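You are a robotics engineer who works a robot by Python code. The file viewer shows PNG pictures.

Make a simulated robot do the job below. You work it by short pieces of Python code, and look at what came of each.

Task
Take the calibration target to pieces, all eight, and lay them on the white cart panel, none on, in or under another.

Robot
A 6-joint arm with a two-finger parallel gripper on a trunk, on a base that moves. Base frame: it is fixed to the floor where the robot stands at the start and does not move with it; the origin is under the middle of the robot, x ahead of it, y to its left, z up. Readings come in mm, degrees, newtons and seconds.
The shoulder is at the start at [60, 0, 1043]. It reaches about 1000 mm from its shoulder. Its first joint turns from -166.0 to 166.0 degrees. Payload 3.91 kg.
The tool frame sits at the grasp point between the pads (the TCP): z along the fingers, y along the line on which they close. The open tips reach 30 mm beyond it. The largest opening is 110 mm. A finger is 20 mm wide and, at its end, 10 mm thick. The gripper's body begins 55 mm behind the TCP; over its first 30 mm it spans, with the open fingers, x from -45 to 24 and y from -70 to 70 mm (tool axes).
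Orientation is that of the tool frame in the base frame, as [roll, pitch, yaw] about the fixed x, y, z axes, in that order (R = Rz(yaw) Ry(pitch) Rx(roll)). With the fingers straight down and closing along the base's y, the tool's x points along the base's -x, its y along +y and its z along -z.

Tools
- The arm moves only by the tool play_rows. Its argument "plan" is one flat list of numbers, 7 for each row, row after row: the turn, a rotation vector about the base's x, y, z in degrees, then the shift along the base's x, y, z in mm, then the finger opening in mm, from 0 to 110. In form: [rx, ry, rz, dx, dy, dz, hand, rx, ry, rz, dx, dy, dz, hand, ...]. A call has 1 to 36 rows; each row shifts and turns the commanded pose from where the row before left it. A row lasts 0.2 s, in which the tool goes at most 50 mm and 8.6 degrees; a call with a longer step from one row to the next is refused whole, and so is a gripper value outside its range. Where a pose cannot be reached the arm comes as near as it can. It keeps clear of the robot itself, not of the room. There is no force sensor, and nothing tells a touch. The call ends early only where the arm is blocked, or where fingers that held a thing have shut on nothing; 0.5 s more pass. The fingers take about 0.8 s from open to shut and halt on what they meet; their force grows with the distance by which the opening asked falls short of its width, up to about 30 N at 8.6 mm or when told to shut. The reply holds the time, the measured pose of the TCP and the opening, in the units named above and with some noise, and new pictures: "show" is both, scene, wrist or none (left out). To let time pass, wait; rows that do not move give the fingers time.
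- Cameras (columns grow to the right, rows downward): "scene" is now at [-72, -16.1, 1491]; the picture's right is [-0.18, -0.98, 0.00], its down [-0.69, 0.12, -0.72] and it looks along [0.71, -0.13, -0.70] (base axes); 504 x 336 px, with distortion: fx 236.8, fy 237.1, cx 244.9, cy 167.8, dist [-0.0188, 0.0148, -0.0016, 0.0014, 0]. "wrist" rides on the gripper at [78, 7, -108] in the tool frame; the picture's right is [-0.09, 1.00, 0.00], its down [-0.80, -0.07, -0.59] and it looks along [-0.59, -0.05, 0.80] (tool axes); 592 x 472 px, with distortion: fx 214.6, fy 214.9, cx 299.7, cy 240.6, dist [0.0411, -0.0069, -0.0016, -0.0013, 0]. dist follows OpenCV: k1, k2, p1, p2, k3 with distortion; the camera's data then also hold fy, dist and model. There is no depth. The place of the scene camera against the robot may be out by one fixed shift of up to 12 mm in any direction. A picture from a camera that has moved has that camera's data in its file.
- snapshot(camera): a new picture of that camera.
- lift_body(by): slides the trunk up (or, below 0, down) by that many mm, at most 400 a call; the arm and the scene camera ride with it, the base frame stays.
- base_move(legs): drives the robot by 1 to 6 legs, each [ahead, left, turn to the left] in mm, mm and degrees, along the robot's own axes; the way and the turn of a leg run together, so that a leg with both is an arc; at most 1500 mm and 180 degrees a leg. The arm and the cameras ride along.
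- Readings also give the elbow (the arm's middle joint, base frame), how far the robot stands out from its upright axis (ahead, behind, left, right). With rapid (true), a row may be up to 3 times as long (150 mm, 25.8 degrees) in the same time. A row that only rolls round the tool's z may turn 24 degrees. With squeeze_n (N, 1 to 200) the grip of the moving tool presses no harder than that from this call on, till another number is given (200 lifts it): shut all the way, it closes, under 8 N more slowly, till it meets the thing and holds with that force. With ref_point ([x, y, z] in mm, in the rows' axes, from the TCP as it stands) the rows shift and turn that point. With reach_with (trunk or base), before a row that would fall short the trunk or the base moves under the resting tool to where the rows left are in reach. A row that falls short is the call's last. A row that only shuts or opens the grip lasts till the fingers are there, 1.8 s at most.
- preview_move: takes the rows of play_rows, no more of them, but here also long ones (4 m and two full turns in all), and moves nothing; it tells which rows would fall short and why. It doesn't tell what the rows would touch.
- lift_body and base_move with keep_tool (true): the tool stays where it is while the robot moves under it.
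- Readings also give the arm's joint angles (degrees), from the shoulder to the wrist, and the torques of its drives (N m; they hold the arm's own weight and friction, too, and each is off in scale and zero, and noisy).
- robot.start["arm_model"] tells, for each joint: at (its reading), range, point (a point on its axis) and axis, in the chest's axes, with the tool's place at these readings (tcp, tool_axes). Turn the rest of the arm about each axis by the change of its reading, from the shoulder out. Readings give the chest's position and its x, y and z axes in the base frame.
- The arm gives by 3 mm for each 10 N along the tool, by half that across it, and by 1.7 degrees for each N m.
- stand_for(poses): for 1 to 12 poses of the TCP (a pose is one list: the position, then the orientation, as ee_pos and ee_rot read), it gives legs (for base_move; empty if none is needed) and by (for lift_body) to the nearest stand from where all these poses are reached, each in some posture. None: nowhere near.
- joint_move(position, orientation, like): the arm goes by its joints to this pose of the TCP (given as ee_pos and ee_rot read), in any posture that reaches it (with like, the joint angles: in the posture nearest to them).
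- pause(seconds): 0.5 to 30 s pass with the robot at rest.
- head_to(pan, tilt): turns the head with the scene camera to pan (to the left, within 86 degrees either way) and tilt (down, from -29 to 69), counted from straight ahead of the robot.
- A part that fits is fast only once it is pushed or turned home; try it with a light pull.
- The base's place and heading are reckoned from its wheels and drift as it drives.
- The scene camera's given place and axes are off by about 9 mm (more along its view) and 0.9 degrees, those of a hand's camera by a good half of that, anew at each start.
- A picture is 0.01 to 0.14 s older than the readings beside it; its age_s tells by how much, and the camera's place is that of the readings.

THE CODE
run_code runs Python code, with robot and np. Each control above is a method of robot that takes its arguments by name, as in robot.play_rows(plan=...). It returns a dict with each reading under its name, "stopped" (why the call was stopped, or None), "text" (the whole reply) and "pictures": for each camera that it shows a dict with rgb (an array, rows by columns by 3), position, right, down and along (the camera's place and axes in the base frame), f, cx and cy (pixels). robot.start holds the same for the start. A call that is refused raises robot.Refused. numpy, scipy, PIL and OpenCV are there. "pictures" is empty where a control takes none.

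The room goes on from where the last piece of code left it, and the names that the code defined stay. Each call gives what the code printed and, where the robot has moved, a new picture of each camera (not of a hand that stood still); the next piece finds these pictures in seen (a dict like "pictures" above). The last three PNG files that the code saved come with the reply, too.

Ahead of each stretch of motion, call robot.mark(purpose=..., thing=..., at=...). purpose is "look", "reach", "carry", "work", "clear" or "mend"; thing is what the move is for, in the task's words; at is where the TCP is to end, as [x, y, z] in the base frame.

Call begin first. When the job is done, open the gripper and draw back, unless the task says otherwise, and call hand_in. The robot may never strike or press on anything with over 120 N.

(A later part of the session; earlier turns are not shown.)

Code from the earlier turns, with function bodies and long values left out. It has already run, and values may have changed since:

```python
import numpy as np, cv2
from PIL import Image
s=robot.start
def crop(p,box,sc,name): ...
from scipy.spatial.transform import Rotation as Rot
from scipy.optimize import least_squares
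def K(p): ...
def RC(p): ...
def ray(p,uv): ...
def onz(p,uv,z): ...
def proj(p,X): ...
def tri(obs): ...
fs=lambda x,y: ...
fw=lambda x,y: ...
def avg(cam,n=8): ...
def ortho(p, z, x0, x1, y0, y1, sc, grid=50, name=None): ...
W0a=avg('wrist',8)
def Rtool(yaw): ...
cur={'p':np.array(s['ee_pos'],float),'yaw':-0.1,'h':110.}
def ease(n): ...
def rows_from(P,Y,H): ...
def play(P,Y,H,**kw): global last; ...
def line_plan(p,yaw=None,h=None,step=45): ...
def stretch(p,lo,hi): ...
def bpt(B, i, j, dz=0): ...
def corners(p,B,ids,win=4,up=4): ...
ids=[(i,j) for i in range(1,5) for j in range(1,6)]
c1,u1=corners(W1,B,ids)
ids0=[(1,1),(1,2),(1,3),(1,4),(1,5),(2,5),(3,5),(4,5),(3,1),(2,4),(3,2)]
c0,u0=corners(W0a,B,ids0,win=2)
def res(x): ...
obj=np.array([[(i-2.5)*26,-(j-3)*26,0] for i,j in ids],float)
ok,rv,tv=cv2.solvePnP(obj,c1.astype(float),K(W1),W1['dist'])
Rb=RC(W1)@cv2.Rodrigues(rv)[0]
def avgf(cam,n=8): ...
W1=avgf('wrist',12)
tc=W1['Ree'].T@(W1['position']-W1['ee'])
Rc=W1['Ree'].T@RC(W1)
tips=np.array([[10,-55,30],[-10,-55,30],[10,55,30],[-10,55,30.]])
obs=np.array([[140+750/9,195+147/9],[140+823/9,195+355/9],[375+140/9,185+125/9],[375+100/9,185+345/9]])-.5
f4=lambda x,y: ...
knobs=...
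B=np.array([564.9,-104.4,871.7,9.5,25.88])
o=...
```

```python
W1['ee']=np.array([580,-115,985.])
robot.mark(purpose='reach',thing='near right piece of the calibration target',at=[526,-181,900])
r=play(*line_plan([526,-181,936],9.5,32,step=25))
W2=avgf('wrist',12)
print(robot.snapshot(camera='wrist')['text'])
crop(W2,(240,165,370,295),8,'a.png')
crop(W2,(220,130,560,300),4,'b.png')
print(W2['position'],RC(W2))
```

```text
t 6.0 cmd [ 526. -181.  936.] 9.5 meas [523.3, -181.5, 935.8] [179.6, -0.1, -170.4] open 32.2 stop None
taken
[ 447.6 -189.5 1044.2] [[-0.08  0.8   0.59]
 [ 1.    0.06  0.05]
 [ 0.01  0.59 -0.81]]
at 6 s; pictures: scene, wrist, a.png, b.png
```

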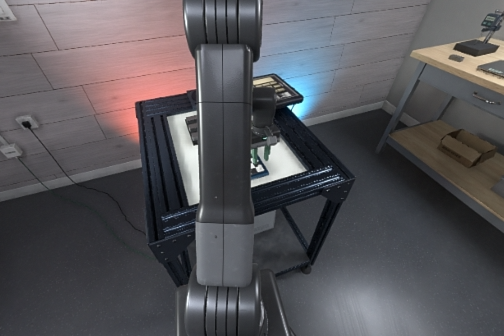

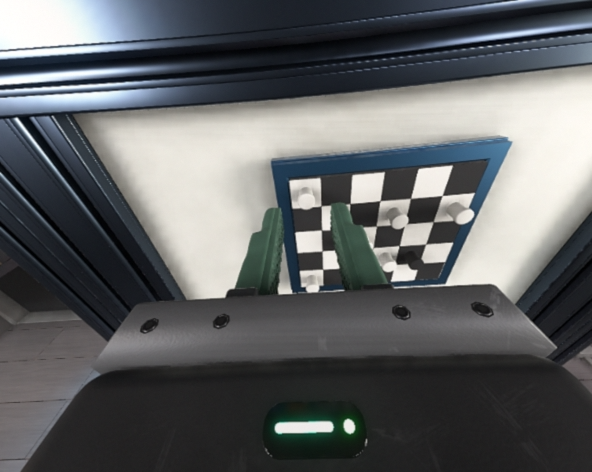

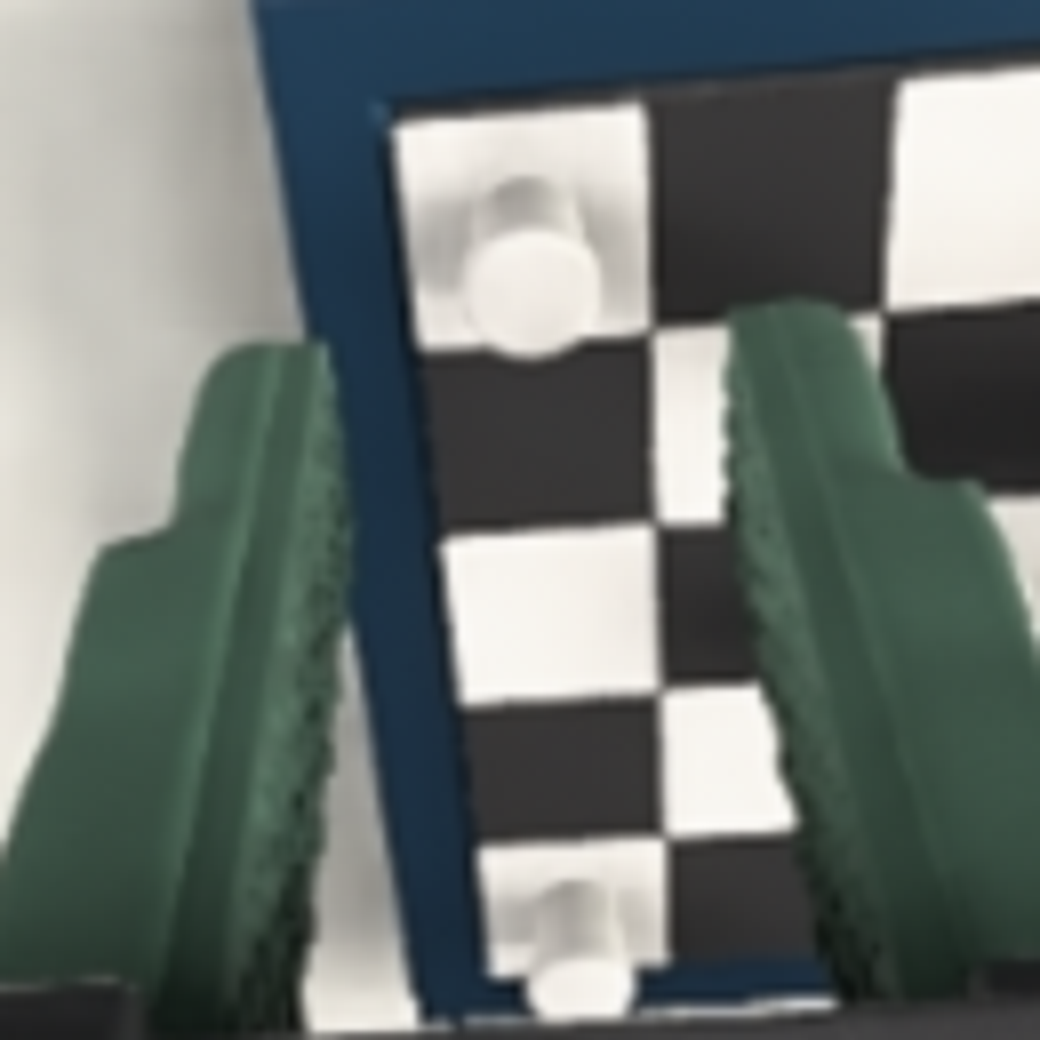

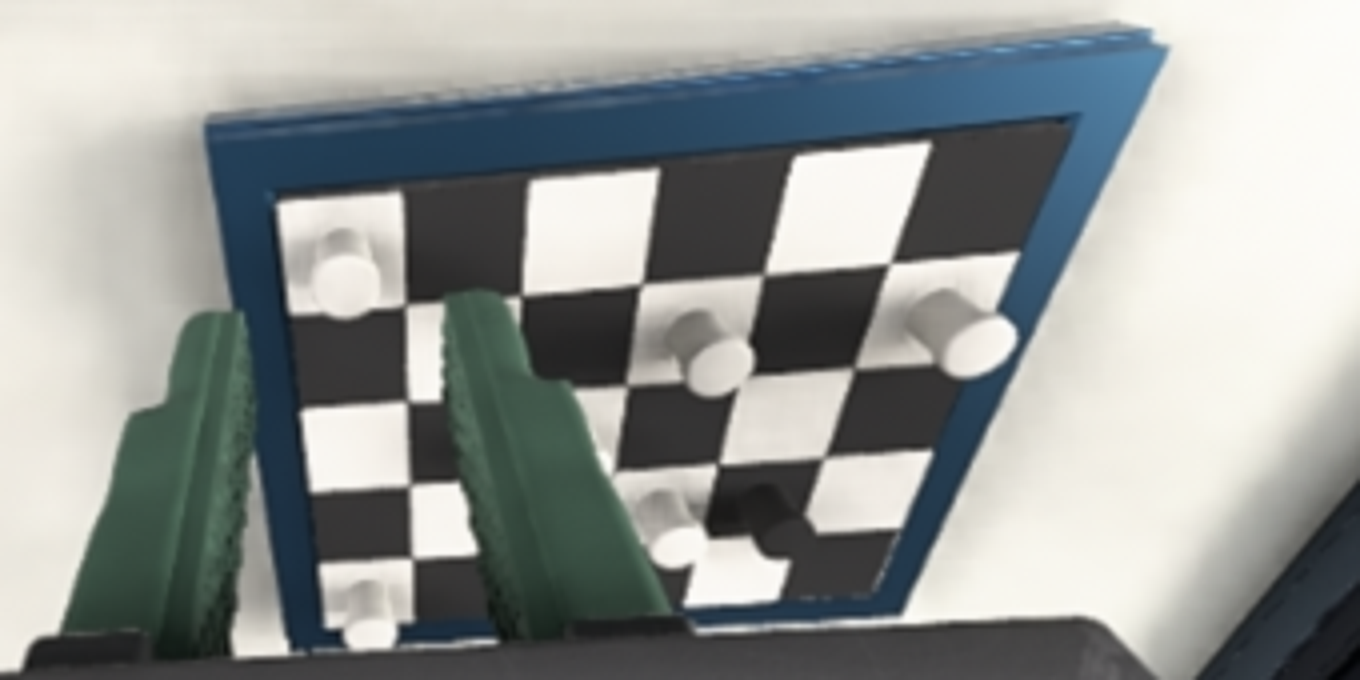

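```python
W2['ee']=np.array(last['ee_pos']);W2['Ree']=Rot.from_euler('xyz',last['ee_rot'],degrees=True).as_matrix()
Rc=Rot.from_matrix([W1['Ree'].T@RC(W1),W2['Ree'].T@RC(W2),Rot.from_euler('xyz',s['ee_rot'],degrees=True).as_matrix().T@RC(W0a)]).mean().as_matrix()
def tray(uv):
    n=cv2.undistortPoints(np.array([[uv]],float),K(W1),W1['dist'])[0,0];d=Rc@np.r_[n,1];return d/d[2]
o2=np.array([[240+327/8,165+342/8],[240+728/8,165+311/8]])-.5
a=[tray(u) for u in obs];b=[tray(u) for u in o2]
g1=a[2][1]-a[0][1];g2=b[1][1]-b[0][1]
print(g1,g2,110.1/g1,32.2/g2,(110.1-32.2)/(g1-g2));print(np.array(a)*130,np.array(b)*130)
# shoulder features
sh1=[tray((140+405/9-.5,195+382/9-.5)),tray((375+548/9-.5,185+318/9-.5))];sh2=[tray((240+101/8-.5,165+546/8-.5)),tray((240+981/8-.5,165+483/8-.5))]
print('shoulder depth',(110.1-32.2)/((sh1[1][1]-sh1[0][1])-(sh2[1][1]-sh2[0][1])),sh1,sh2)
ids2=[(1,1),(1,2),(1,3),(1,5),(2,1),(2,2),(2,3),(2,5),(3,1),(3,2),(3,5),(4,5)]
c2,u2=corners(W2,B,ids2,win=3);print(c2-u2)
def pnp(p,ids,c,pitch=26.):
    obj=np.array([[(i-2.5)*pitch,-(j-3)*pitch,0] for i,j in ids],float)
    ok,rv,tv=cv2.solvePnP(obj,c.astype(float),K(p),p['dist'])
    Rb=RC(p)@cv2.Rodrigues(rv)[0]
    return Rot.from_matrix(Rb).as_euler('xyz',degrees=True),p['position']+RC(p)@tv[:,0],np.std(cv2.projectPoints(obj,rv,tv,K(p),p['dist'])[0][:,0]-c)
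for pt in(24,25,26,27): print(pt,pnp(W1,ids,c1,pt),pnp(W2,ids2,c2,pt))
```

```text
0.8589380725364766 0.2592616992714628 128.18153429253698 124.19883110572626 129.90340035553444
[[-66.44 -58.16 130.  ]
 [-85.57 -58.01 130.  ]
 [-66.85  53.5  130.  ]
 [-85.59  53.52 130.  ]] [[-66.92 -18.9  130.  ]
 [-66.94  14.81 130.  ]]
shoulder depth 101.29380571392122 [array([-0.66, -0.71,  1.  ]), array([-0.66,  0.67,  1.  ])] [array([-0.66, -0.33,  1.  ]), array([-0.66,  0.29,  1.  ])]
[[ 0.09 -1.15]
 [-0.14 -1.03]
 [-0.19 -1.23]
 [-0.25 -0.84]
 [-0.14 -0.73]
 [-0.19  1.68]
 [-0.03 -0.59]
 [-0.37 -0.79]
 [-0.15 -0.29]
 [-0.1  -0.61]
 [-0.34 -0.53]
 [-0.26 -0.3 ]]
24 (array([ 0.05, -0.25,  9.5 ]), array([ 560.41, -105.74,  887.67]), np.float64(0.16894435549137693)) (array([ 0.03, -0.49,  9.33]), array([ 555.7 , -111.03,  884.53]), np.float64(0.4831448622724452))
25 (array([ 0.05, -0.25,  9.5 ]), array([ 562.81, -105.02,  879.1 ]), np.float64(0.1689443554913847)) (array([ 0.03, -0.49,  9.33]), array([ 560.21, -107.76,  877.87]), np.float64(0.48314486227244396))
26 (array([ 0.05, -0.25,  9.5 ]), array([ 565.2 , -104.3 ,  870.53]), np.float64(0.16894435549138104)) (array([ 0.03, -0.49,  9.33]), array([ 564.71, -104.49,  871.22]), np.float64(0.4831448622724434))
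27 (array([ 0.05, -0.25,  9.5 ]), array([ 567.6 , -103.57,  861.96]), np.float64(0.1689443554913818)) (array([ 0.03, -0.49,  9.33]), array([ 569.22, -101.22,  864.57]), np.float64(0.48314486227244374))
at 6 s; pictures: none, as the robot has not moved
```

```python
B=np.array([565,-104.4,871,9.45,26.])
tipc=Rc.T@np.array([-75.6,-2.2,129.])
def tipsW(p): return np.array(p['position'])+RC(p)@tipc
g4=lambda x,y:(220+x/4-.5,130+y/4-.5)
for k,uv in {'C':g4(346,287),'B':g4(719,366),'A':g4(978,346)}.items():
    print(k,tri([(W1,knobs[k][1]),(W2,uv)]))
print('dia',np.linalg.norm(onz(W2,(240+466/8-.5,165+295/8-.5),886)-onz(W2,(240+600/8-.5,165+288/8-.5),886)))
NL=tri([(W1,f4(1153,100)),(W2,g4(1169,47))]);NR=tri([(W1,f4(227,180)),(W2,g4(205,140))]);print('frame top',NL,NR,tri([(W1,f4(405,831)),(W2,g4(289,655))]))
print('frame bottom',tri([(W1,f4(1146,91)),(W2,g4(1119,21))]),tri([(W1,f4(1146,91)),(W2,g4(1150,29))]))
for z in range(846,872,3): print(z,(proj(W2,[*NL[0][:2],z])[0]+.5-[220,130])*4,(proj(W0a,[*NL[0][:2],z])[0]+.5-[55,235])*10)
print('tips',tipsW(W2),'knob',bpt(B,.5,5.5))
crop(W2,(470,125,520,165),20,'a.png')
d=bpt(B,.5,5.5,3.5)-tipsW(W2);print(d)
```

```text
C (array([ 524.3 , -177.01,  885.35]), [0.06719555841934492, 0.06719555841930305])
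B (array([537.03, -95.34, 885.09]), [0.18192320029817344, 0.18192320029820797])
A (array([527.92, -44.42, 886.06]), [0.18259107131130906, 0.18259107131126548])
dia 13.488594856143537
frame top (array([473.66, -27.63, 867.95]), [0.4124335630485197, 0.41243356304844]) (array([ 504.22, -207.45,  864.01]), [0.11250913303196396, 0.1125091330321115]) (array([ 654.25, -180.69,  870.95]), [0.520848218196682, 0.5208482181966965])
frame bottom (array([471.3 , -22.61, 849.24]), [0.9559764174022888, 0.9559764174022641]) (array([471.78, -26.67, 860.81]), [0.26510355507745986, 0.26510355507749567])
846 [1081.65   25.26] [812.43  96.72]
849 [1092.2   28.2] [804.97 104.01]
852 [1103.04   31.23] [797.43 111.36]
855 [1114.19   34.34] [789.83 118.78]
858 [1125.66   37.53] [782.15 126.27]
861 [1137.47   40.82] [774.4  133.83]
864 [1149.63   44.21] [766.57 141.46]
867 [1162.16   47.69] [758.67 149.16]
870 [1175.07   51.27] [750.7  156.94]
tips [ 522.08 -178.19  915.02] knob [ 524.38 -177.06  871.  ]
[  2.3    1.14 -40.52]
at 6 s; pictures: a.png
```

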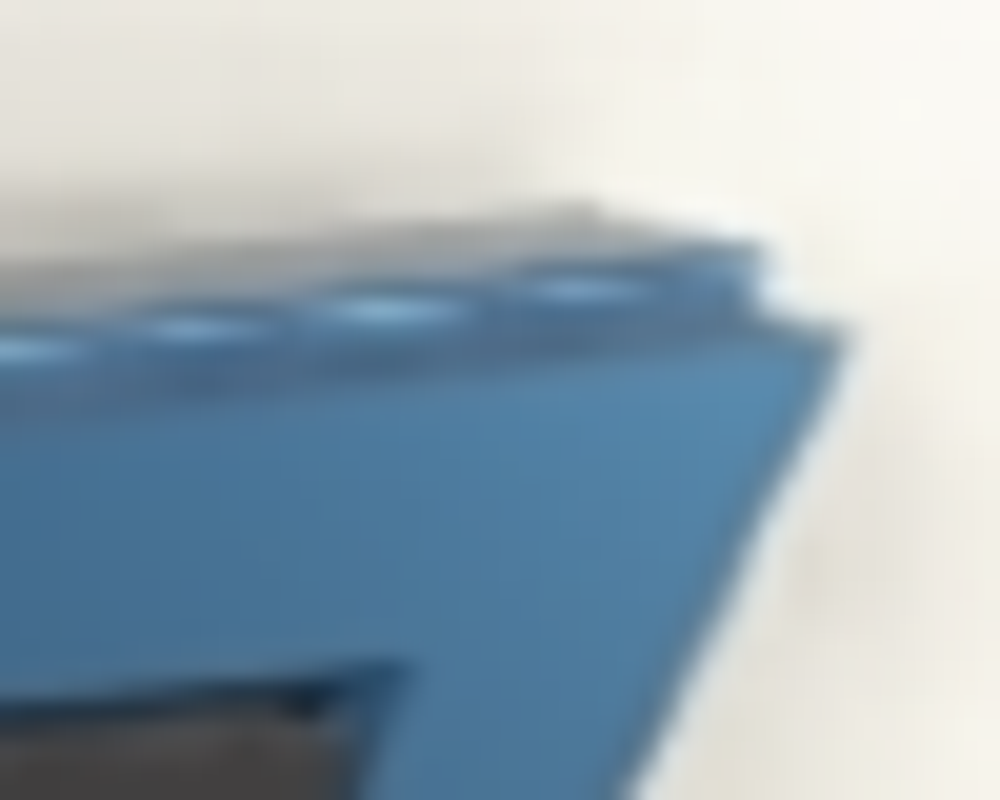

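```python
tgt=cur['p']+[1.5,1.0,-40]
robot.mark(purpose='reach',thing='near right piece of the calibration target',at=list(map(float,tgt)))
P,Y,H=line_plan(tgt,step=14)
r=play(P+[tgt],Y+[Y[-1]],H+[0]);print(r['joint torques'])
W3=avgf('wrist',8)
print('tips',tipsW(W3))
crop(W3,(240,165,370,295),8,'a.png')
```

```text
t 8.1 cmd [ 527.5 -180.   896. ] 9.5 meas [526.7, -180.1, 895.9] [179.9, 0.3, -170.3] open 12.4 stop None
[-1.07, -21.04, -1.32, -4.85, -0.78, -0.19, -0.15]
tips [ 525.97 -177.37  875.85]
at 8 s; pictures: scene, wrist, a.png
```

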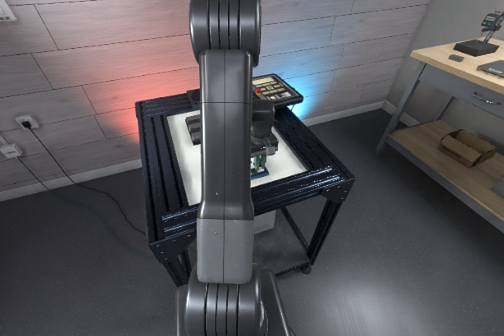

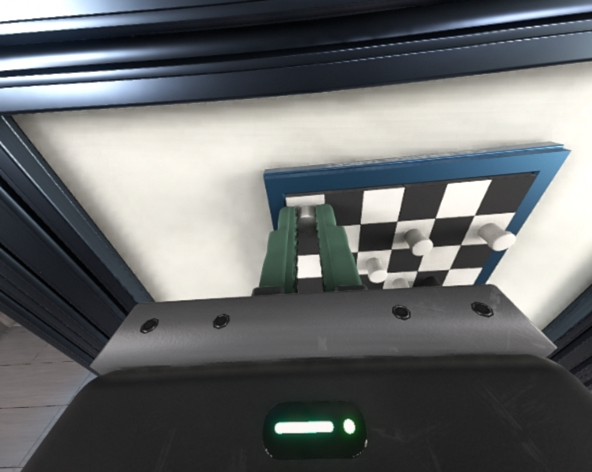

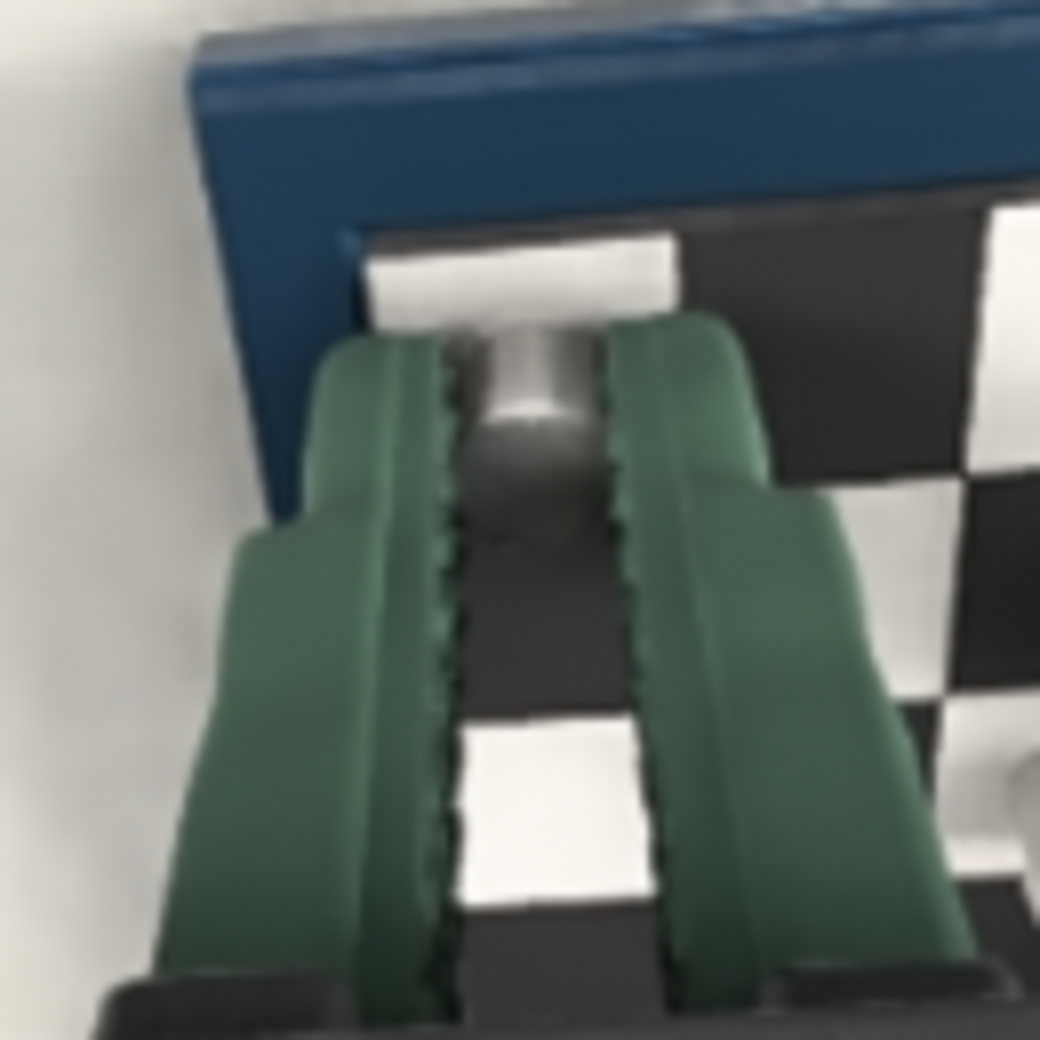

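```python
robot.mark(purpose='carry',thing='near right piece of the calibration target',at=[545,-295,888])
def lift(dz=45):
    p0=cur['p'].copy();zs=np.array([3,9,18,30,40,45])*dz/45
    return play([p0+[0,0,z] for z in zs],[cur['yaw']]*6,[0]*6)
lift()
W4=avgf('wrist',8)
crop(W4,(220,120,560,300),4,'b.png')
```

```text
t 9.8 cmd [ 527.5 -180.   941. ] 9.5 meas [526.9, -181.6, 942.4] [179.9, 0.2, -170.3] open 12.4 stop None
at 10 s; pictures: scene, wrist, b.png
```

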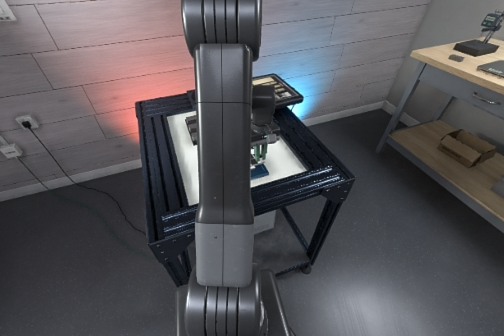

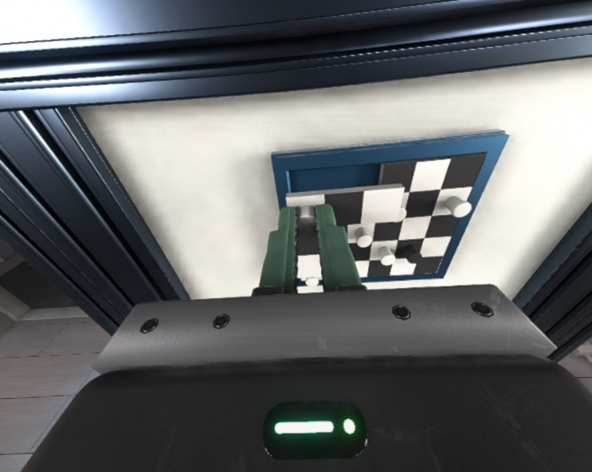

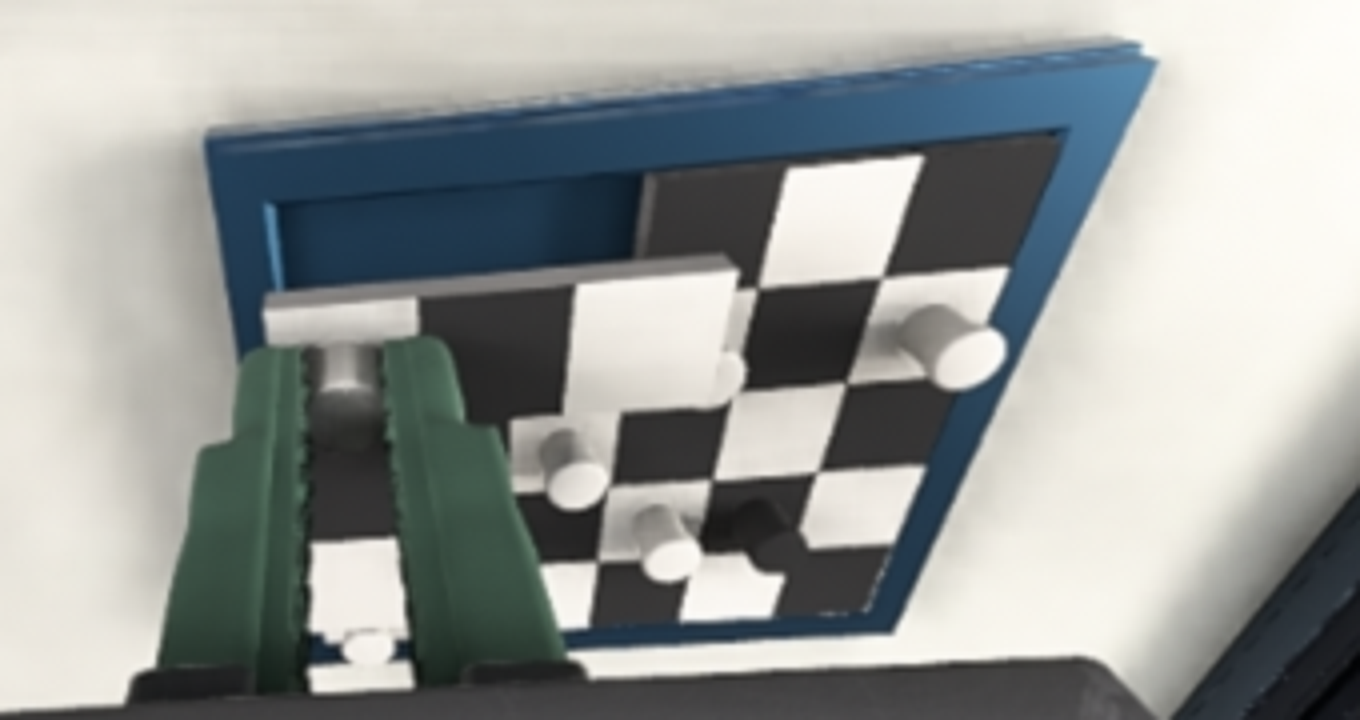

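```python
h4=lambda x,y:(220+x/4-.5,120+y/4-.5)
dzl=W4['position'][2]-W3['position'][2];print(dzl)
T=onz(W4,h4(738,268),871+dzl);print(T,bpt(B,0,3))
for t in range(4,14): print(t,(proj(W4,T-[0,0,t])[0]+.5-[220,120])*4)
ims=[]
for p in (W2,W3,W4):
    u=proj(p,[473,-27,860])[0].round().astype(int);print(u-[20,12])
    a=Image.fromarray(p['rgb']).crop((u[0]-20,u[1]-12,u[0]+16,u[1]+12)).resize((36*15,24*15),Image.BICUBIC)
    u=proj(p,[504,-207,860])[0].round().astype(int);print(u-[12,12])
    b=Image.fromarray(p['rgb']).crop((u[0]-12,u[1]-12,u[0]+24,u[1]+12)).resize((36*15,24*15),Image.BICUBIC)
    ims.append(np.hstack([np.array(a),np.array(b)]))
Image.fromarray(np.vstack(ims)).save('a.png')
ims=[]
for p,u in ((W2,(72,114)),(W3,(13,116)),(W4,(79,108))):
    print(u[0]-13,u[1]-15)
    ims.append(np.array(Image.fromarray(p['rgb']).crop((u[0]-13,u[1]-15,u[0]+27,u[1]+35)).resize((400,500),Image.BICUBIC)))
Image.fromarray(np.hstack(ims)).save('b.png')
o=[ortho(stretch(p,150,255),852,400,680,-400,100,1.3) for p in (W1,W2,W3,W4)]
Image.fromarray(np.vstack([np.hstack(o[:2]),np.hstack(o[2:])])).save('c.png')
```

```text
45.100000000000136
[ 502.31 -114.74  916.1 ] [ 500.88 -115.07  871.  ]
4 [728.56 258.43]
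5 [726.27 256.1 ]
6 [724.  253.8]
7 [721.76 251.53]
8 [719.54 249.28]
9 [717.35 247.05]
10 [715.18 244.85]
11 [713.03 242.67]
12 [710.91 240.51]
13 [708.81 238.38]
[484 127]
[260 151]
[538 133]
[253 162]
[482 117]
[258 142]
59 99
0 101
66 93
at 10 s; pictures: a.png, b.png, c.png
```

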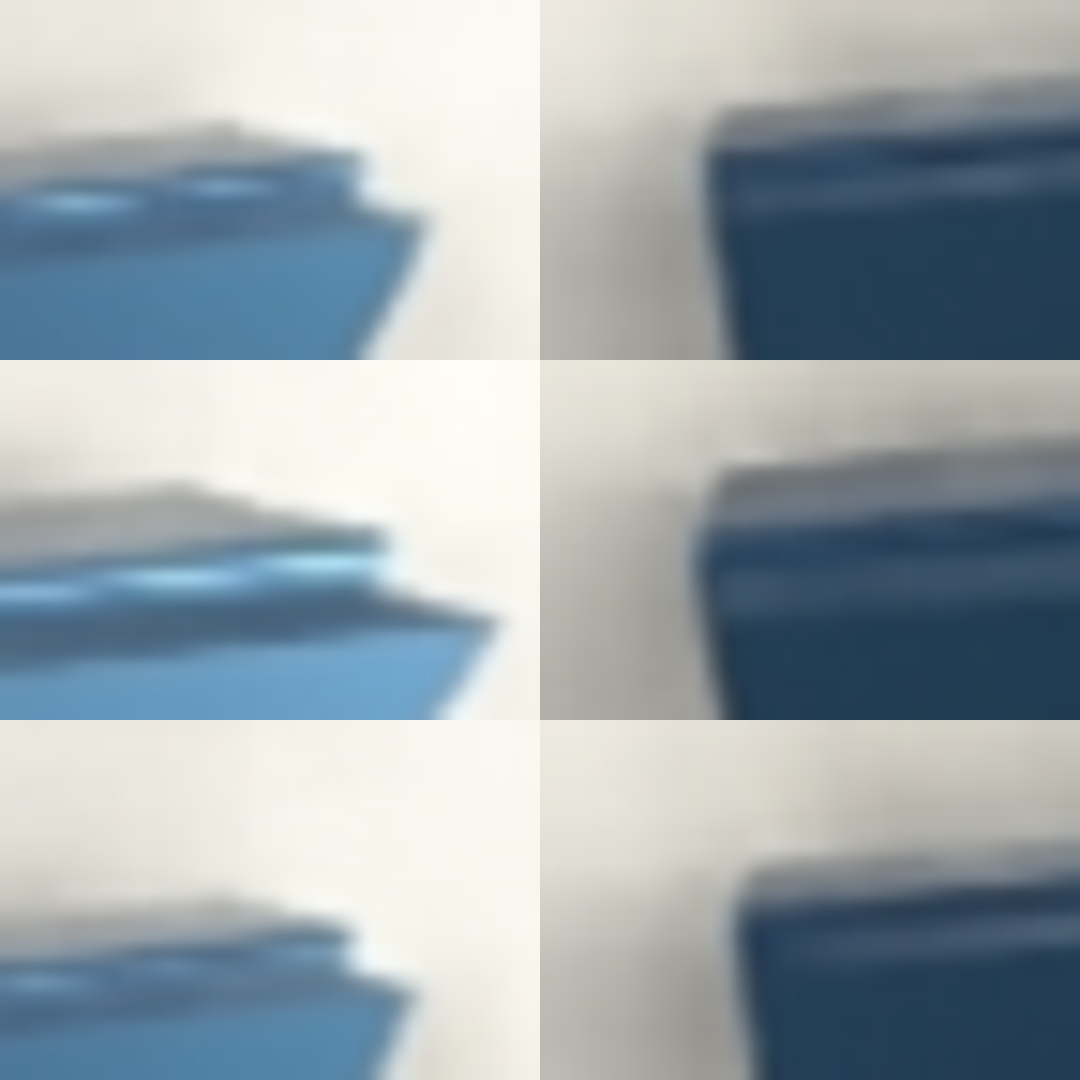

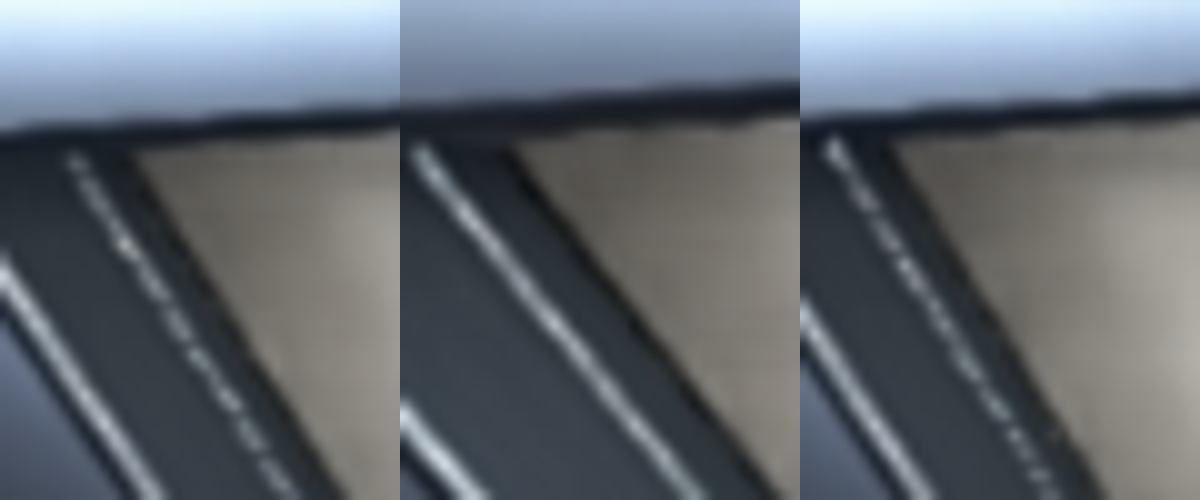

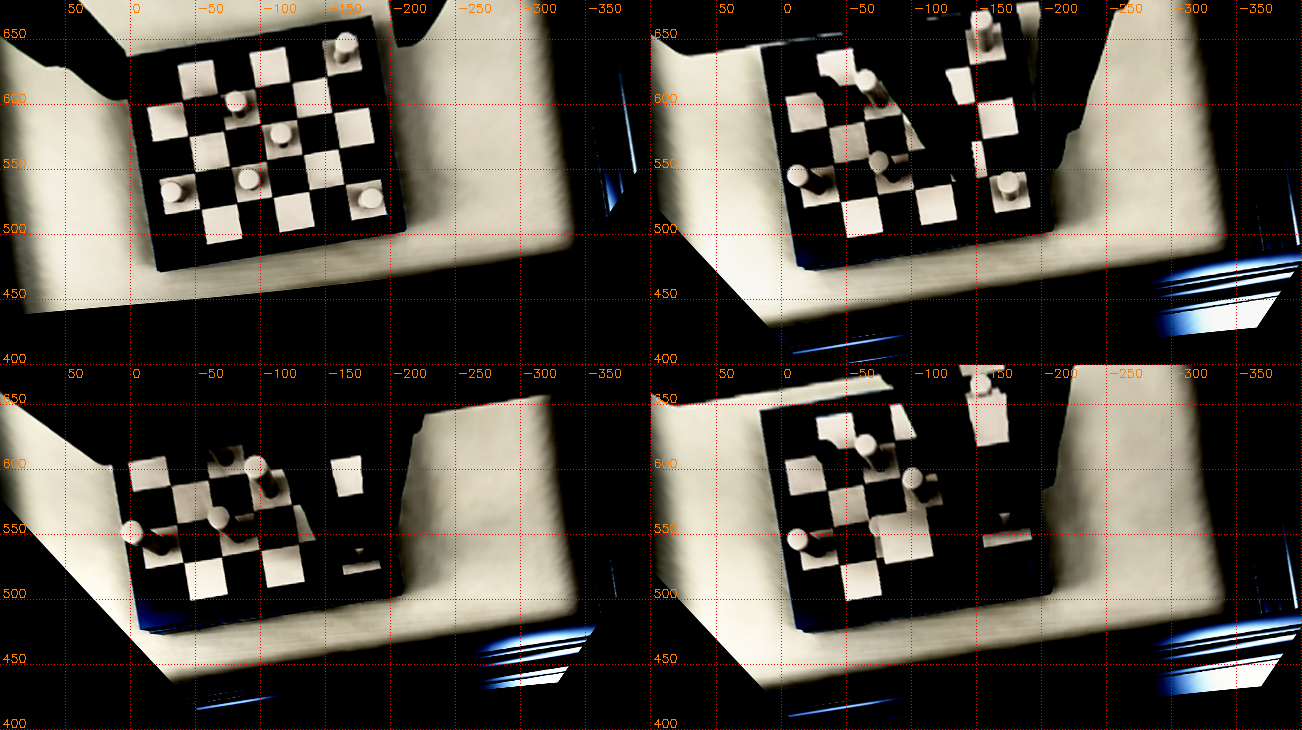

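```python
q=lambda o,x,y,s=15:(o[0]+x/s-.5,o[1]+y/s-.5)
print('bottom NL',tri([(W2,q((484,127),232,124)),(W3,q((538,133),182,482-360)),(W4,q((482,117),225,895-720)),(W0a,(55+785/10-.5,235+110/10-.5))]))
print('bottom NL',tri([(W2,q((484,127),232,124)),(W3,q((538,133),182,482-360)),(W4,q((482,117),225,895-720))]))
bt=tri([(W2,q((484,127),368,152)),(W3,q((538,133),392,532-360)),(W4,q((482,117),358,928-720)),(W1,f4(1147,91))]);print('base top',bt)
for z in range(848,862,2): print(z,(proj(W3,[*bt[0][:2],z])[0]+.5-[538,133])*15+[0,360],(proj(W2,[*bt[0][:2],z])[0]+.5-[484,127])*15)
print('rim top',tri([(W2,q((484,127),435,217)),(W3,q((538,133),505,620-360)),(W4,q((482,117),422,990-720)),(W1,f4(1154,100))]))
print('panel corner',tri([(W2,q((59,99),132,152,10)),(W3,q((0,101),112,143,10)),(W4,q((66,93),88,143,10))]))
# panel edges by planes through the cameras
def edge(p,rows,x0,x1,sign):
    g=p['rgb'].astype(float).mean(2);out=[]
    for r_,a,b in zip(rows,x0,x1):
        a=int(max(a,0));b=int(min(b,591));d=np.diff(g[r_,a:b])*sign;k=np.argmax(d[1:-1])+1
        out.append((a+k+.5+.5*(d[k-1]-d[k+1])/(d[k-1]-2*d[k]+d[k+1]),r_))
    return out
a=np.radians(9.45);U=np.array([np.cos(a),np.sin(a),0]);V=np.array([-np.sin(a),np.cos(a),0]);O=np.array([565,-104.4,0])
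uv_=lambda X:np.array([(X-O)@U,(X-O)@V])
for nm,v0,sg,ps in(('right',-226,1,(W1,W2,W3,W4)),('left',205,-1,(W1,W2,W4))):
  for p in ps:
    pp=proj(p,[O+U*u+V*v0+[0,0,852] for u in(-30,0,30)])
    e=edge(p,pp[:,1].round().astype(int),pp[:,0]-14,pp[:,0]+14,sg)
    print(nm,[[round(float(uv_(onz(p,k,z))[1]),1) for k in e] for z in(846,850,854,858)])
print(uv_(onz(W4,q((66,93),88,143,10),852)),uv_(onz(W4,(590,59),852)))
print('block',uv_(onz(W1,(257,283.5),852)),uv_(onz(W1,(399,279),852)))
```

```text
bottom NL (array([472.02, -27.76, 854.54]), [0.6359374776494605, 0.16239347223314954, 1.4259155777889292, 0.7042279401113265])
bottom NL (array([472.71, -24.2 , 850.78]), [0.9328629777722777, 0.25424109032687653, 1.0451027962608164])
base top (array([472.21, -27.4 , 863.21]), [1.1050522637294793, 0.28027388416531385, 1.3774225181760038, 0.23001890995052351])
848 [ 51.26 454.64] [143.75 117.7 ]
850 [ 93.02 464.82] [170.8  124.93]
852 [135.75 475.23] [198.37 132.3 ]
854 [179.48 485.88] [226.46 139.8 ]
856 [224.24 496.79] [255.09 147.44]
858 [270.07 507.97] [284.27 155.22]
860 [317.01 519.42] [314.03 163.15]
rim top (array([473.97, -28.14, 869.78]), [1.1342997365929615, 0.2826377940315364, 1.3183225891779835, 0.38778376058564934])
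panel corner (array([ 484.92, -352.44,  855.47]), [0.7588137948785348, 0.3139337555707508, 1.07190005310313])
right [[-240.7, -241.2, -241.5], [-237.0, -237.4, -237.7], [-233.2, -233.6, -234.0], [-229.5, -229.9, -230.2]]
right [[-241.2, -241.6, -241.4], [-237.6, -238.0, -237.8], [-234.0, -234.4, -234.3], [-230.5, -230.9, -230.7]]
right [[-243.6, -244.1, -244.3], [-239.1, -239.5, -239.7], [-234.6, -235.0, -235.2], [-230.0, -230.4, -230.6]]
right [[-240.2, -240.4, -240.7], [-236.7, -236.9, -237.2], [-233.2, -233.4, -233.7], [-229.7, -229.9, -230.3]]
left [[217.9, 217.6, 217.3], [214.2, 213.9, 213.7], [210.6, 210.3, 210.0], [206.9, 206.6, 206.4]]
Traceback (most recent call last):
  File "code14", line 21, in <module>
    e=edge(p,pp[:,1].round().astype(int),pp[:,0]-14,pp[:,0]+14,sg)
  File "code14", line 13, in edge
    a=int(max(a,0));b=int(min(b,591));d=np.diff(g[r_,a:b])*sign;k=np.argmax(d[1:-1])+1
                                                                  ~~~~~~~~~^^^^^^^^^
ValueError: attempt to get argmax of an empty sequence
at 10 s; pictures: none, as the robot has not moved
```

```python
def eeat(u,v,z,yaw=9.5):
    X=O+U*u+V*v;a=np.radians(yaw);ty=np.array([-np.sin(a),np.cos(a),0]);fw=np.array([np.cos(a),np.sin(a),0])
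    return X-2.9*ty+1.0*fw+[0,0,z]
def kuv(k): i,j=knobs[k][0];return (i-2)*26.,(2.5-j)*26.
def path_plan(way,yaw=None,h=None,rad=25,vmax=42,acc=14,v0=6,v1=3,yspan=(0,1)):
    pts=[cur['p']]+[np.array(w,float) for w in way];C=[pts[0]]
    for a,b,c in zip(pts,pts[1:],pts[2:]):
        la,lc=np.linalg.norm(a-b),np.linalg.norm(c-b)
        ra=min(rad*(2 if abs(a[2]-b[2])<.5*la else 1),la*.5);rc=min(rad*(2 if abs(c[2]-b[2])<.5*lc else 1),lc*.5)
        p0=b+(a-b)/la*ra;p2=b+(c-b)/lc*rc
        C+=[(1-t)**2*p0+2*t*(1-t)*b+t*t*p2 for t in np.linspace(0,1,30)]
    C=np.array(C+[pts[-1]]);S=np.r_[0,np.cumsum(np.linalg.norm(np.diff(C,axis=0),axis=1))];L=S[-1]
    yaw=cur['yaw'] if yaw is None else yaw;h=cur['h'] if h is None else h
    ss=np.linspace(0,L,2000)
    while True:
        v=np.minimum(vmax,np.minimum(np.sqrt(v0**2+2*acc*ss),np.sqrt(v1**2+2*acc*.55*(L-ss))))
        T=np.r_[0,np.cumsum(np.diff(ss)/v[1:])];n=int(np.ceil(T[-1]));sr=np.interp(np.arange(1,n+1)/n*T[-1],T,ss)
        P=[np.array([np.interp(x,S,C[:,k]) for k in range(3)]) for x in sr]
        f=np.clip((sr/L-yspan[0])/(yspan[1]-yspan[0]),0,1)
        Y=list(cur['yaw']+(yaw-cur['yaw'])*f)
        if np.abs(np.diff([cur['yaw']]+Y)).max()<=8.4:break
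        vmax*=.95
    return P,Y,[h]*n
tgt=eeat(-72,-188,885)
robot.mark(purpose='carry',thing='near right piece of the calibration target',at=list(map(float,tgt)))
pl=path_plan([[*tgt[:2],930],tgt]);print(np.array(pl[0]))
r=play(*pl);print(r['joint torques'])
W5=avgf('wrist',8)
crop(W5,(220,120,592,300),3,'b.png')
Image.fromarray(np.vstack([np.array(Image.fromarray(p['rgb']).crop((270,170,420,240)).resize((1050,490),Image.BICUBIC)) for p in(W4,W5)])).save('a.png')
```

```text
[[ 527.39 -191.2   940.01]
 [ 527.18 -213.81  938.01]
 [ 526.86 -246.91  935.08]
 [ 526.57 -277.56  930.77]
 [ 526.36 -299.37  919.92]
 [ 526.31 -304.37  902.85]
 [ 526.31 -304.37  890.77]
 [ 526.31 -304.37  885.  ]]
t 11.6 cmd [ 526.31 -304.37  885.  ] 9.5 meas [525.8, -306.1, 884.3] [-179.9, 0.0, -170.3] open 12.4 stop None
[-0.92, -24.1, -1.59, -5.87, -0.93, -0.29, -0.1]
at 12 s; pictures: scene, wrist, b.png, a.png
```

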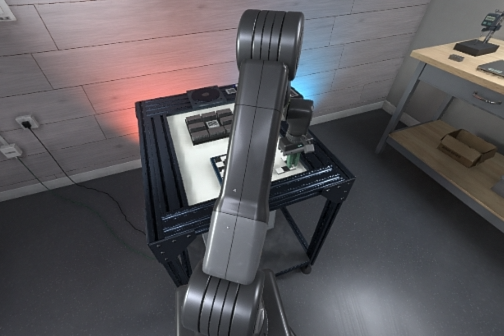

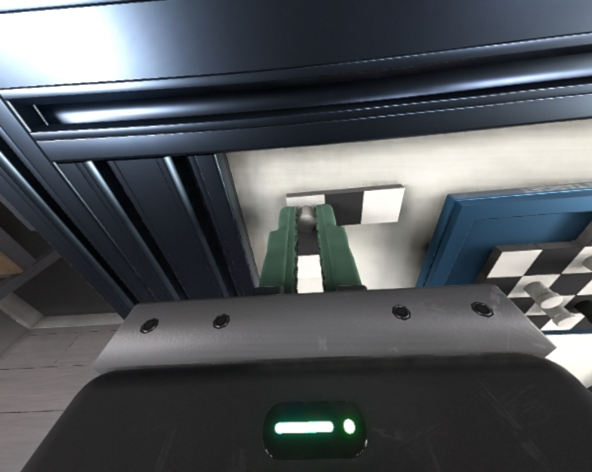

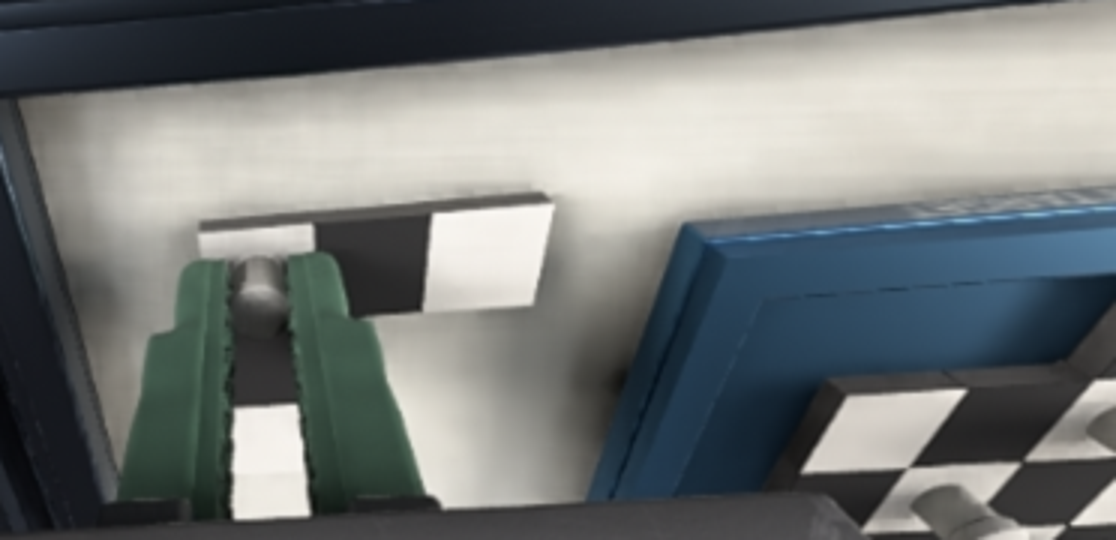

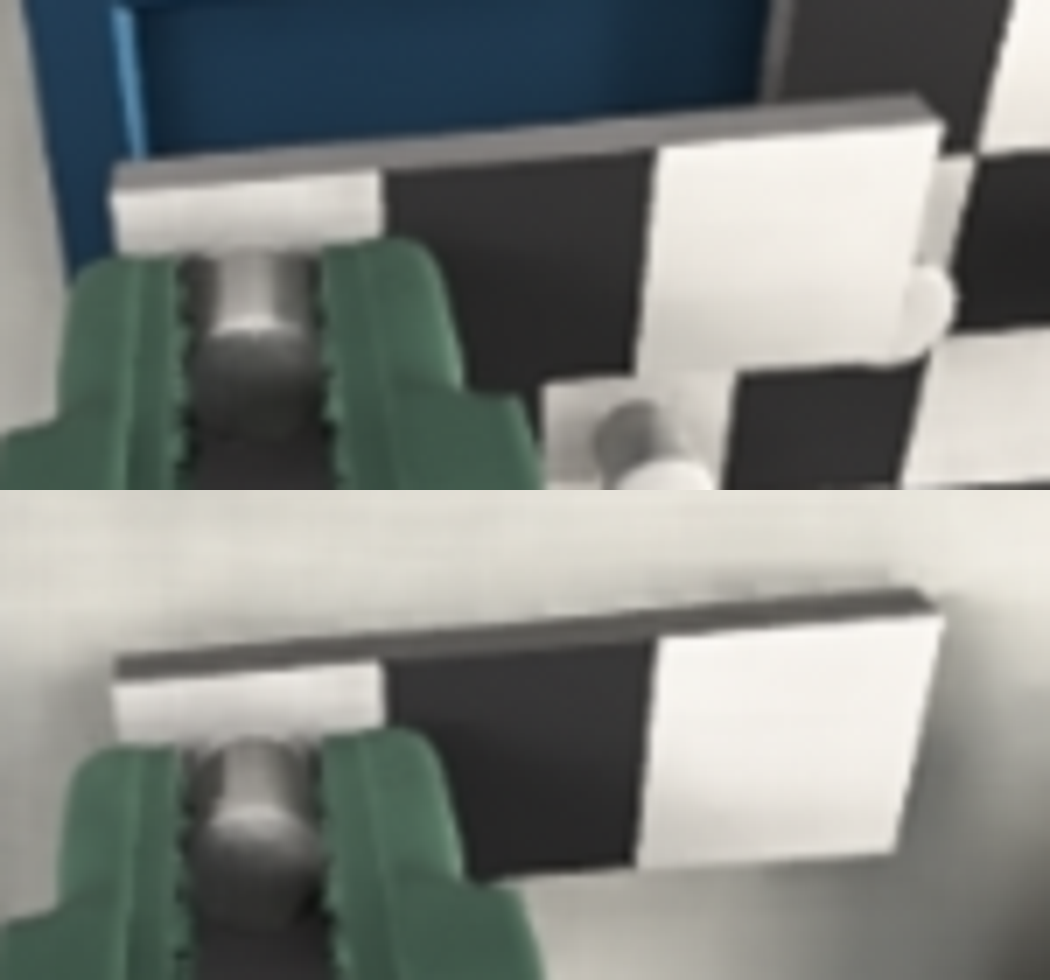

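```python
def hand(h): return play([cur['p'].copy()],[cur['yaw']],[h])
robot.mark(purpose='clear',thing='near right piece of the calibration target',at=list(map(float,cur['p']+[0,0,45])))
r=hand(32);print(r['joint torques'])
W6=avgf('wrist',8)
Image.fromarray(np.vstack([np.array(Image.fromarray(p['rgb']).crop((270,170,420,240)).resize((1050,490),Image.BICUBIC)) for p in(W5,W6)])).save('a.png')
c,u=corners(W6,B,[(2,4),(2,3)],win=3);off=[onz(W6,k,871)-bpt(B,*i) for k,i in zip(c,[(2,4),(2,3)])];print(off)
tgt=eeat(*kuv('G'),895.5)
robot.mark(purpose='reach',thing='far right piece of the calibration target',at=list(map(float,tgt)))
pl=path_plan([[*cur['p'][:2],940],[*tgt[:2],940],tgt],rad=22);print(np.array(pl[0]))
if np.abs(off).max()<5:
    r=play(*pl)
    W7=avgf('wrist',8);print(tipsW(W7),bpt(B,4.5,5.5))
    crop(W7,(150,30,592,300),3,'b.png')
```

```text
t 12.4 cmd [ 526.31 -304.37  885.  ] 9.5 meas [525.9, -305.9, 884.4] [-179.9, 0.0, -170.3] open 32.7 stop None
[-1.05, -23.12, -1.51, -6.21, -0.72, -0.13, -0.2]
[array([-0.,  0.,  0.]), array([ 0.33, -1.59,  0.  ])]
[[ 526.31 -304.37  897.07]
 [ 526.51 -304.09  921.64]
 [ 543.57 -280.42  939.27]
 [ 566.77 -248.22  940.  ]
 [ 589.71 -216.4   940.  ]
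 [ 609.38 -189.1   939.57]
 [ 624.24 -168.49  932.17]
 [ 628.43 -162.68  914.63]
 [ 628.43 -162.68  901.62]
 [ 628.43 -162.68  895.5 ]]
t 14.8 cmd [ 628.43 -162.68  895.5 ] 9.5 meas [629.6, -163.6, 895.4] [-179.9, 0.0, -170.3] open 32.7 stop None
[ 628.2  -160.88  876.13] [ 626.97 -159.98  871.  ]
at 15 s; pictures: scene, wrist, a.png, b.png
```

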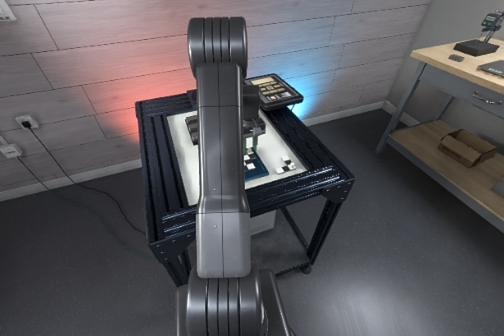

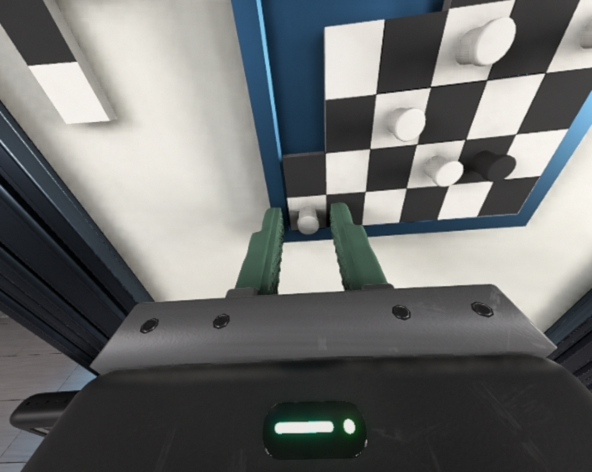

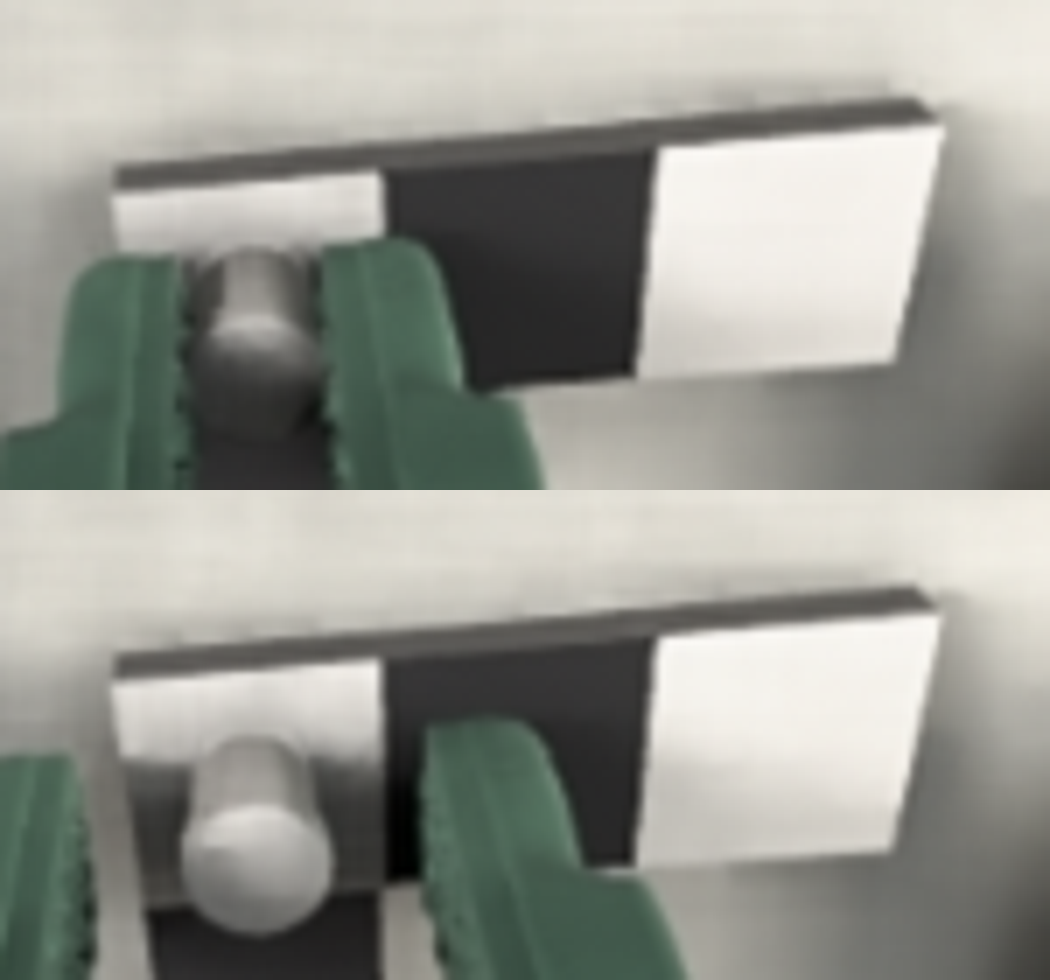

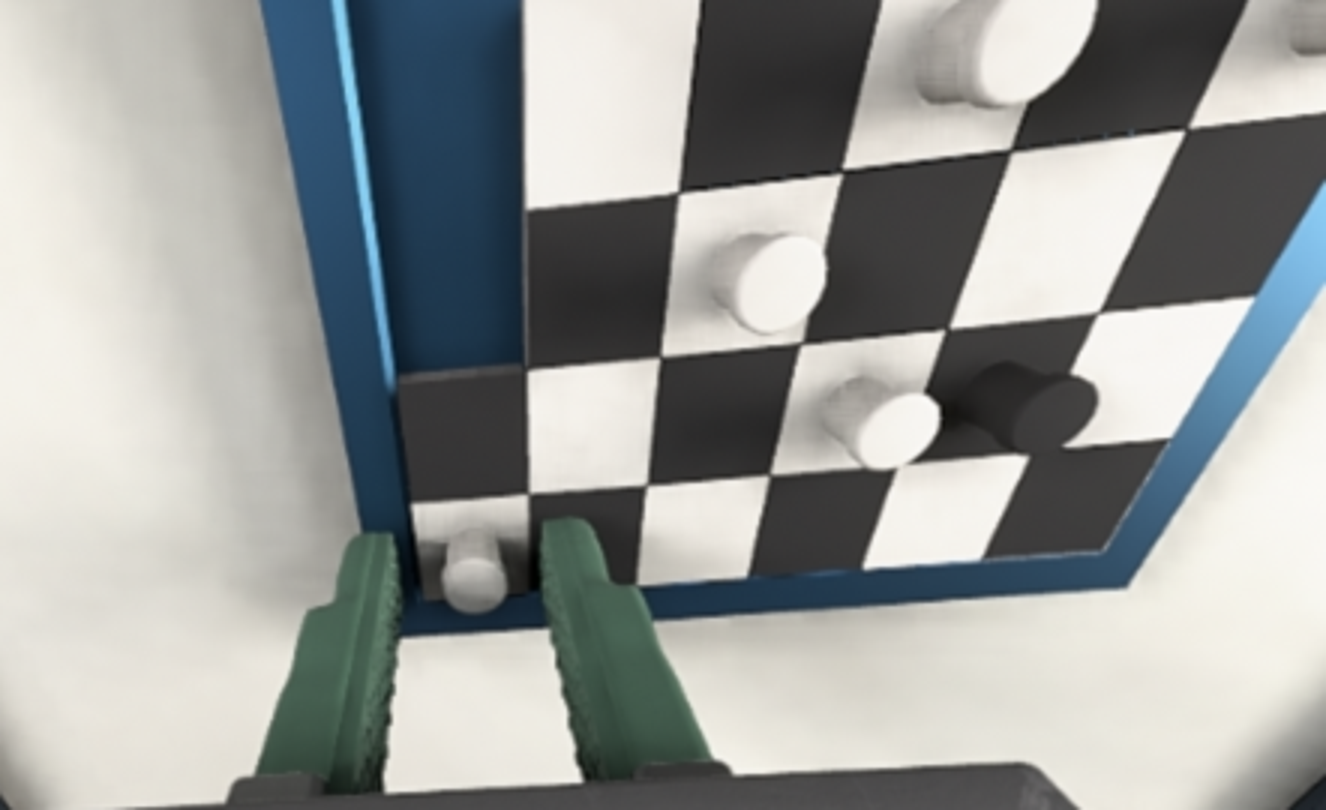

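```python
r=hand(0)
robot.mark(purpose='carry',thing='far right piece of the calibration target',at=list(map(float,eeat(75,-195,884.5))))
lift()
W8=avgf('wrist',8)
crop(W8,(150,30,592,300),3,'b.png')
```

```text
t 15.6 cmd [ 628.43 -162.68  895.5 ] 9.5 meas [629.4, -163.9, 895.7] [-179.9, -0.1, -170.3] open 12.4 stop None
t 17.2 cmd [ 628.43 -162.68  940.5 ] 9.5 meas [628.8, -164.0, 940.2] [-179.9, -0.1, -170.3] open 12.4 stop None
at 17 s; pictures: scene, wrist, b.png
```

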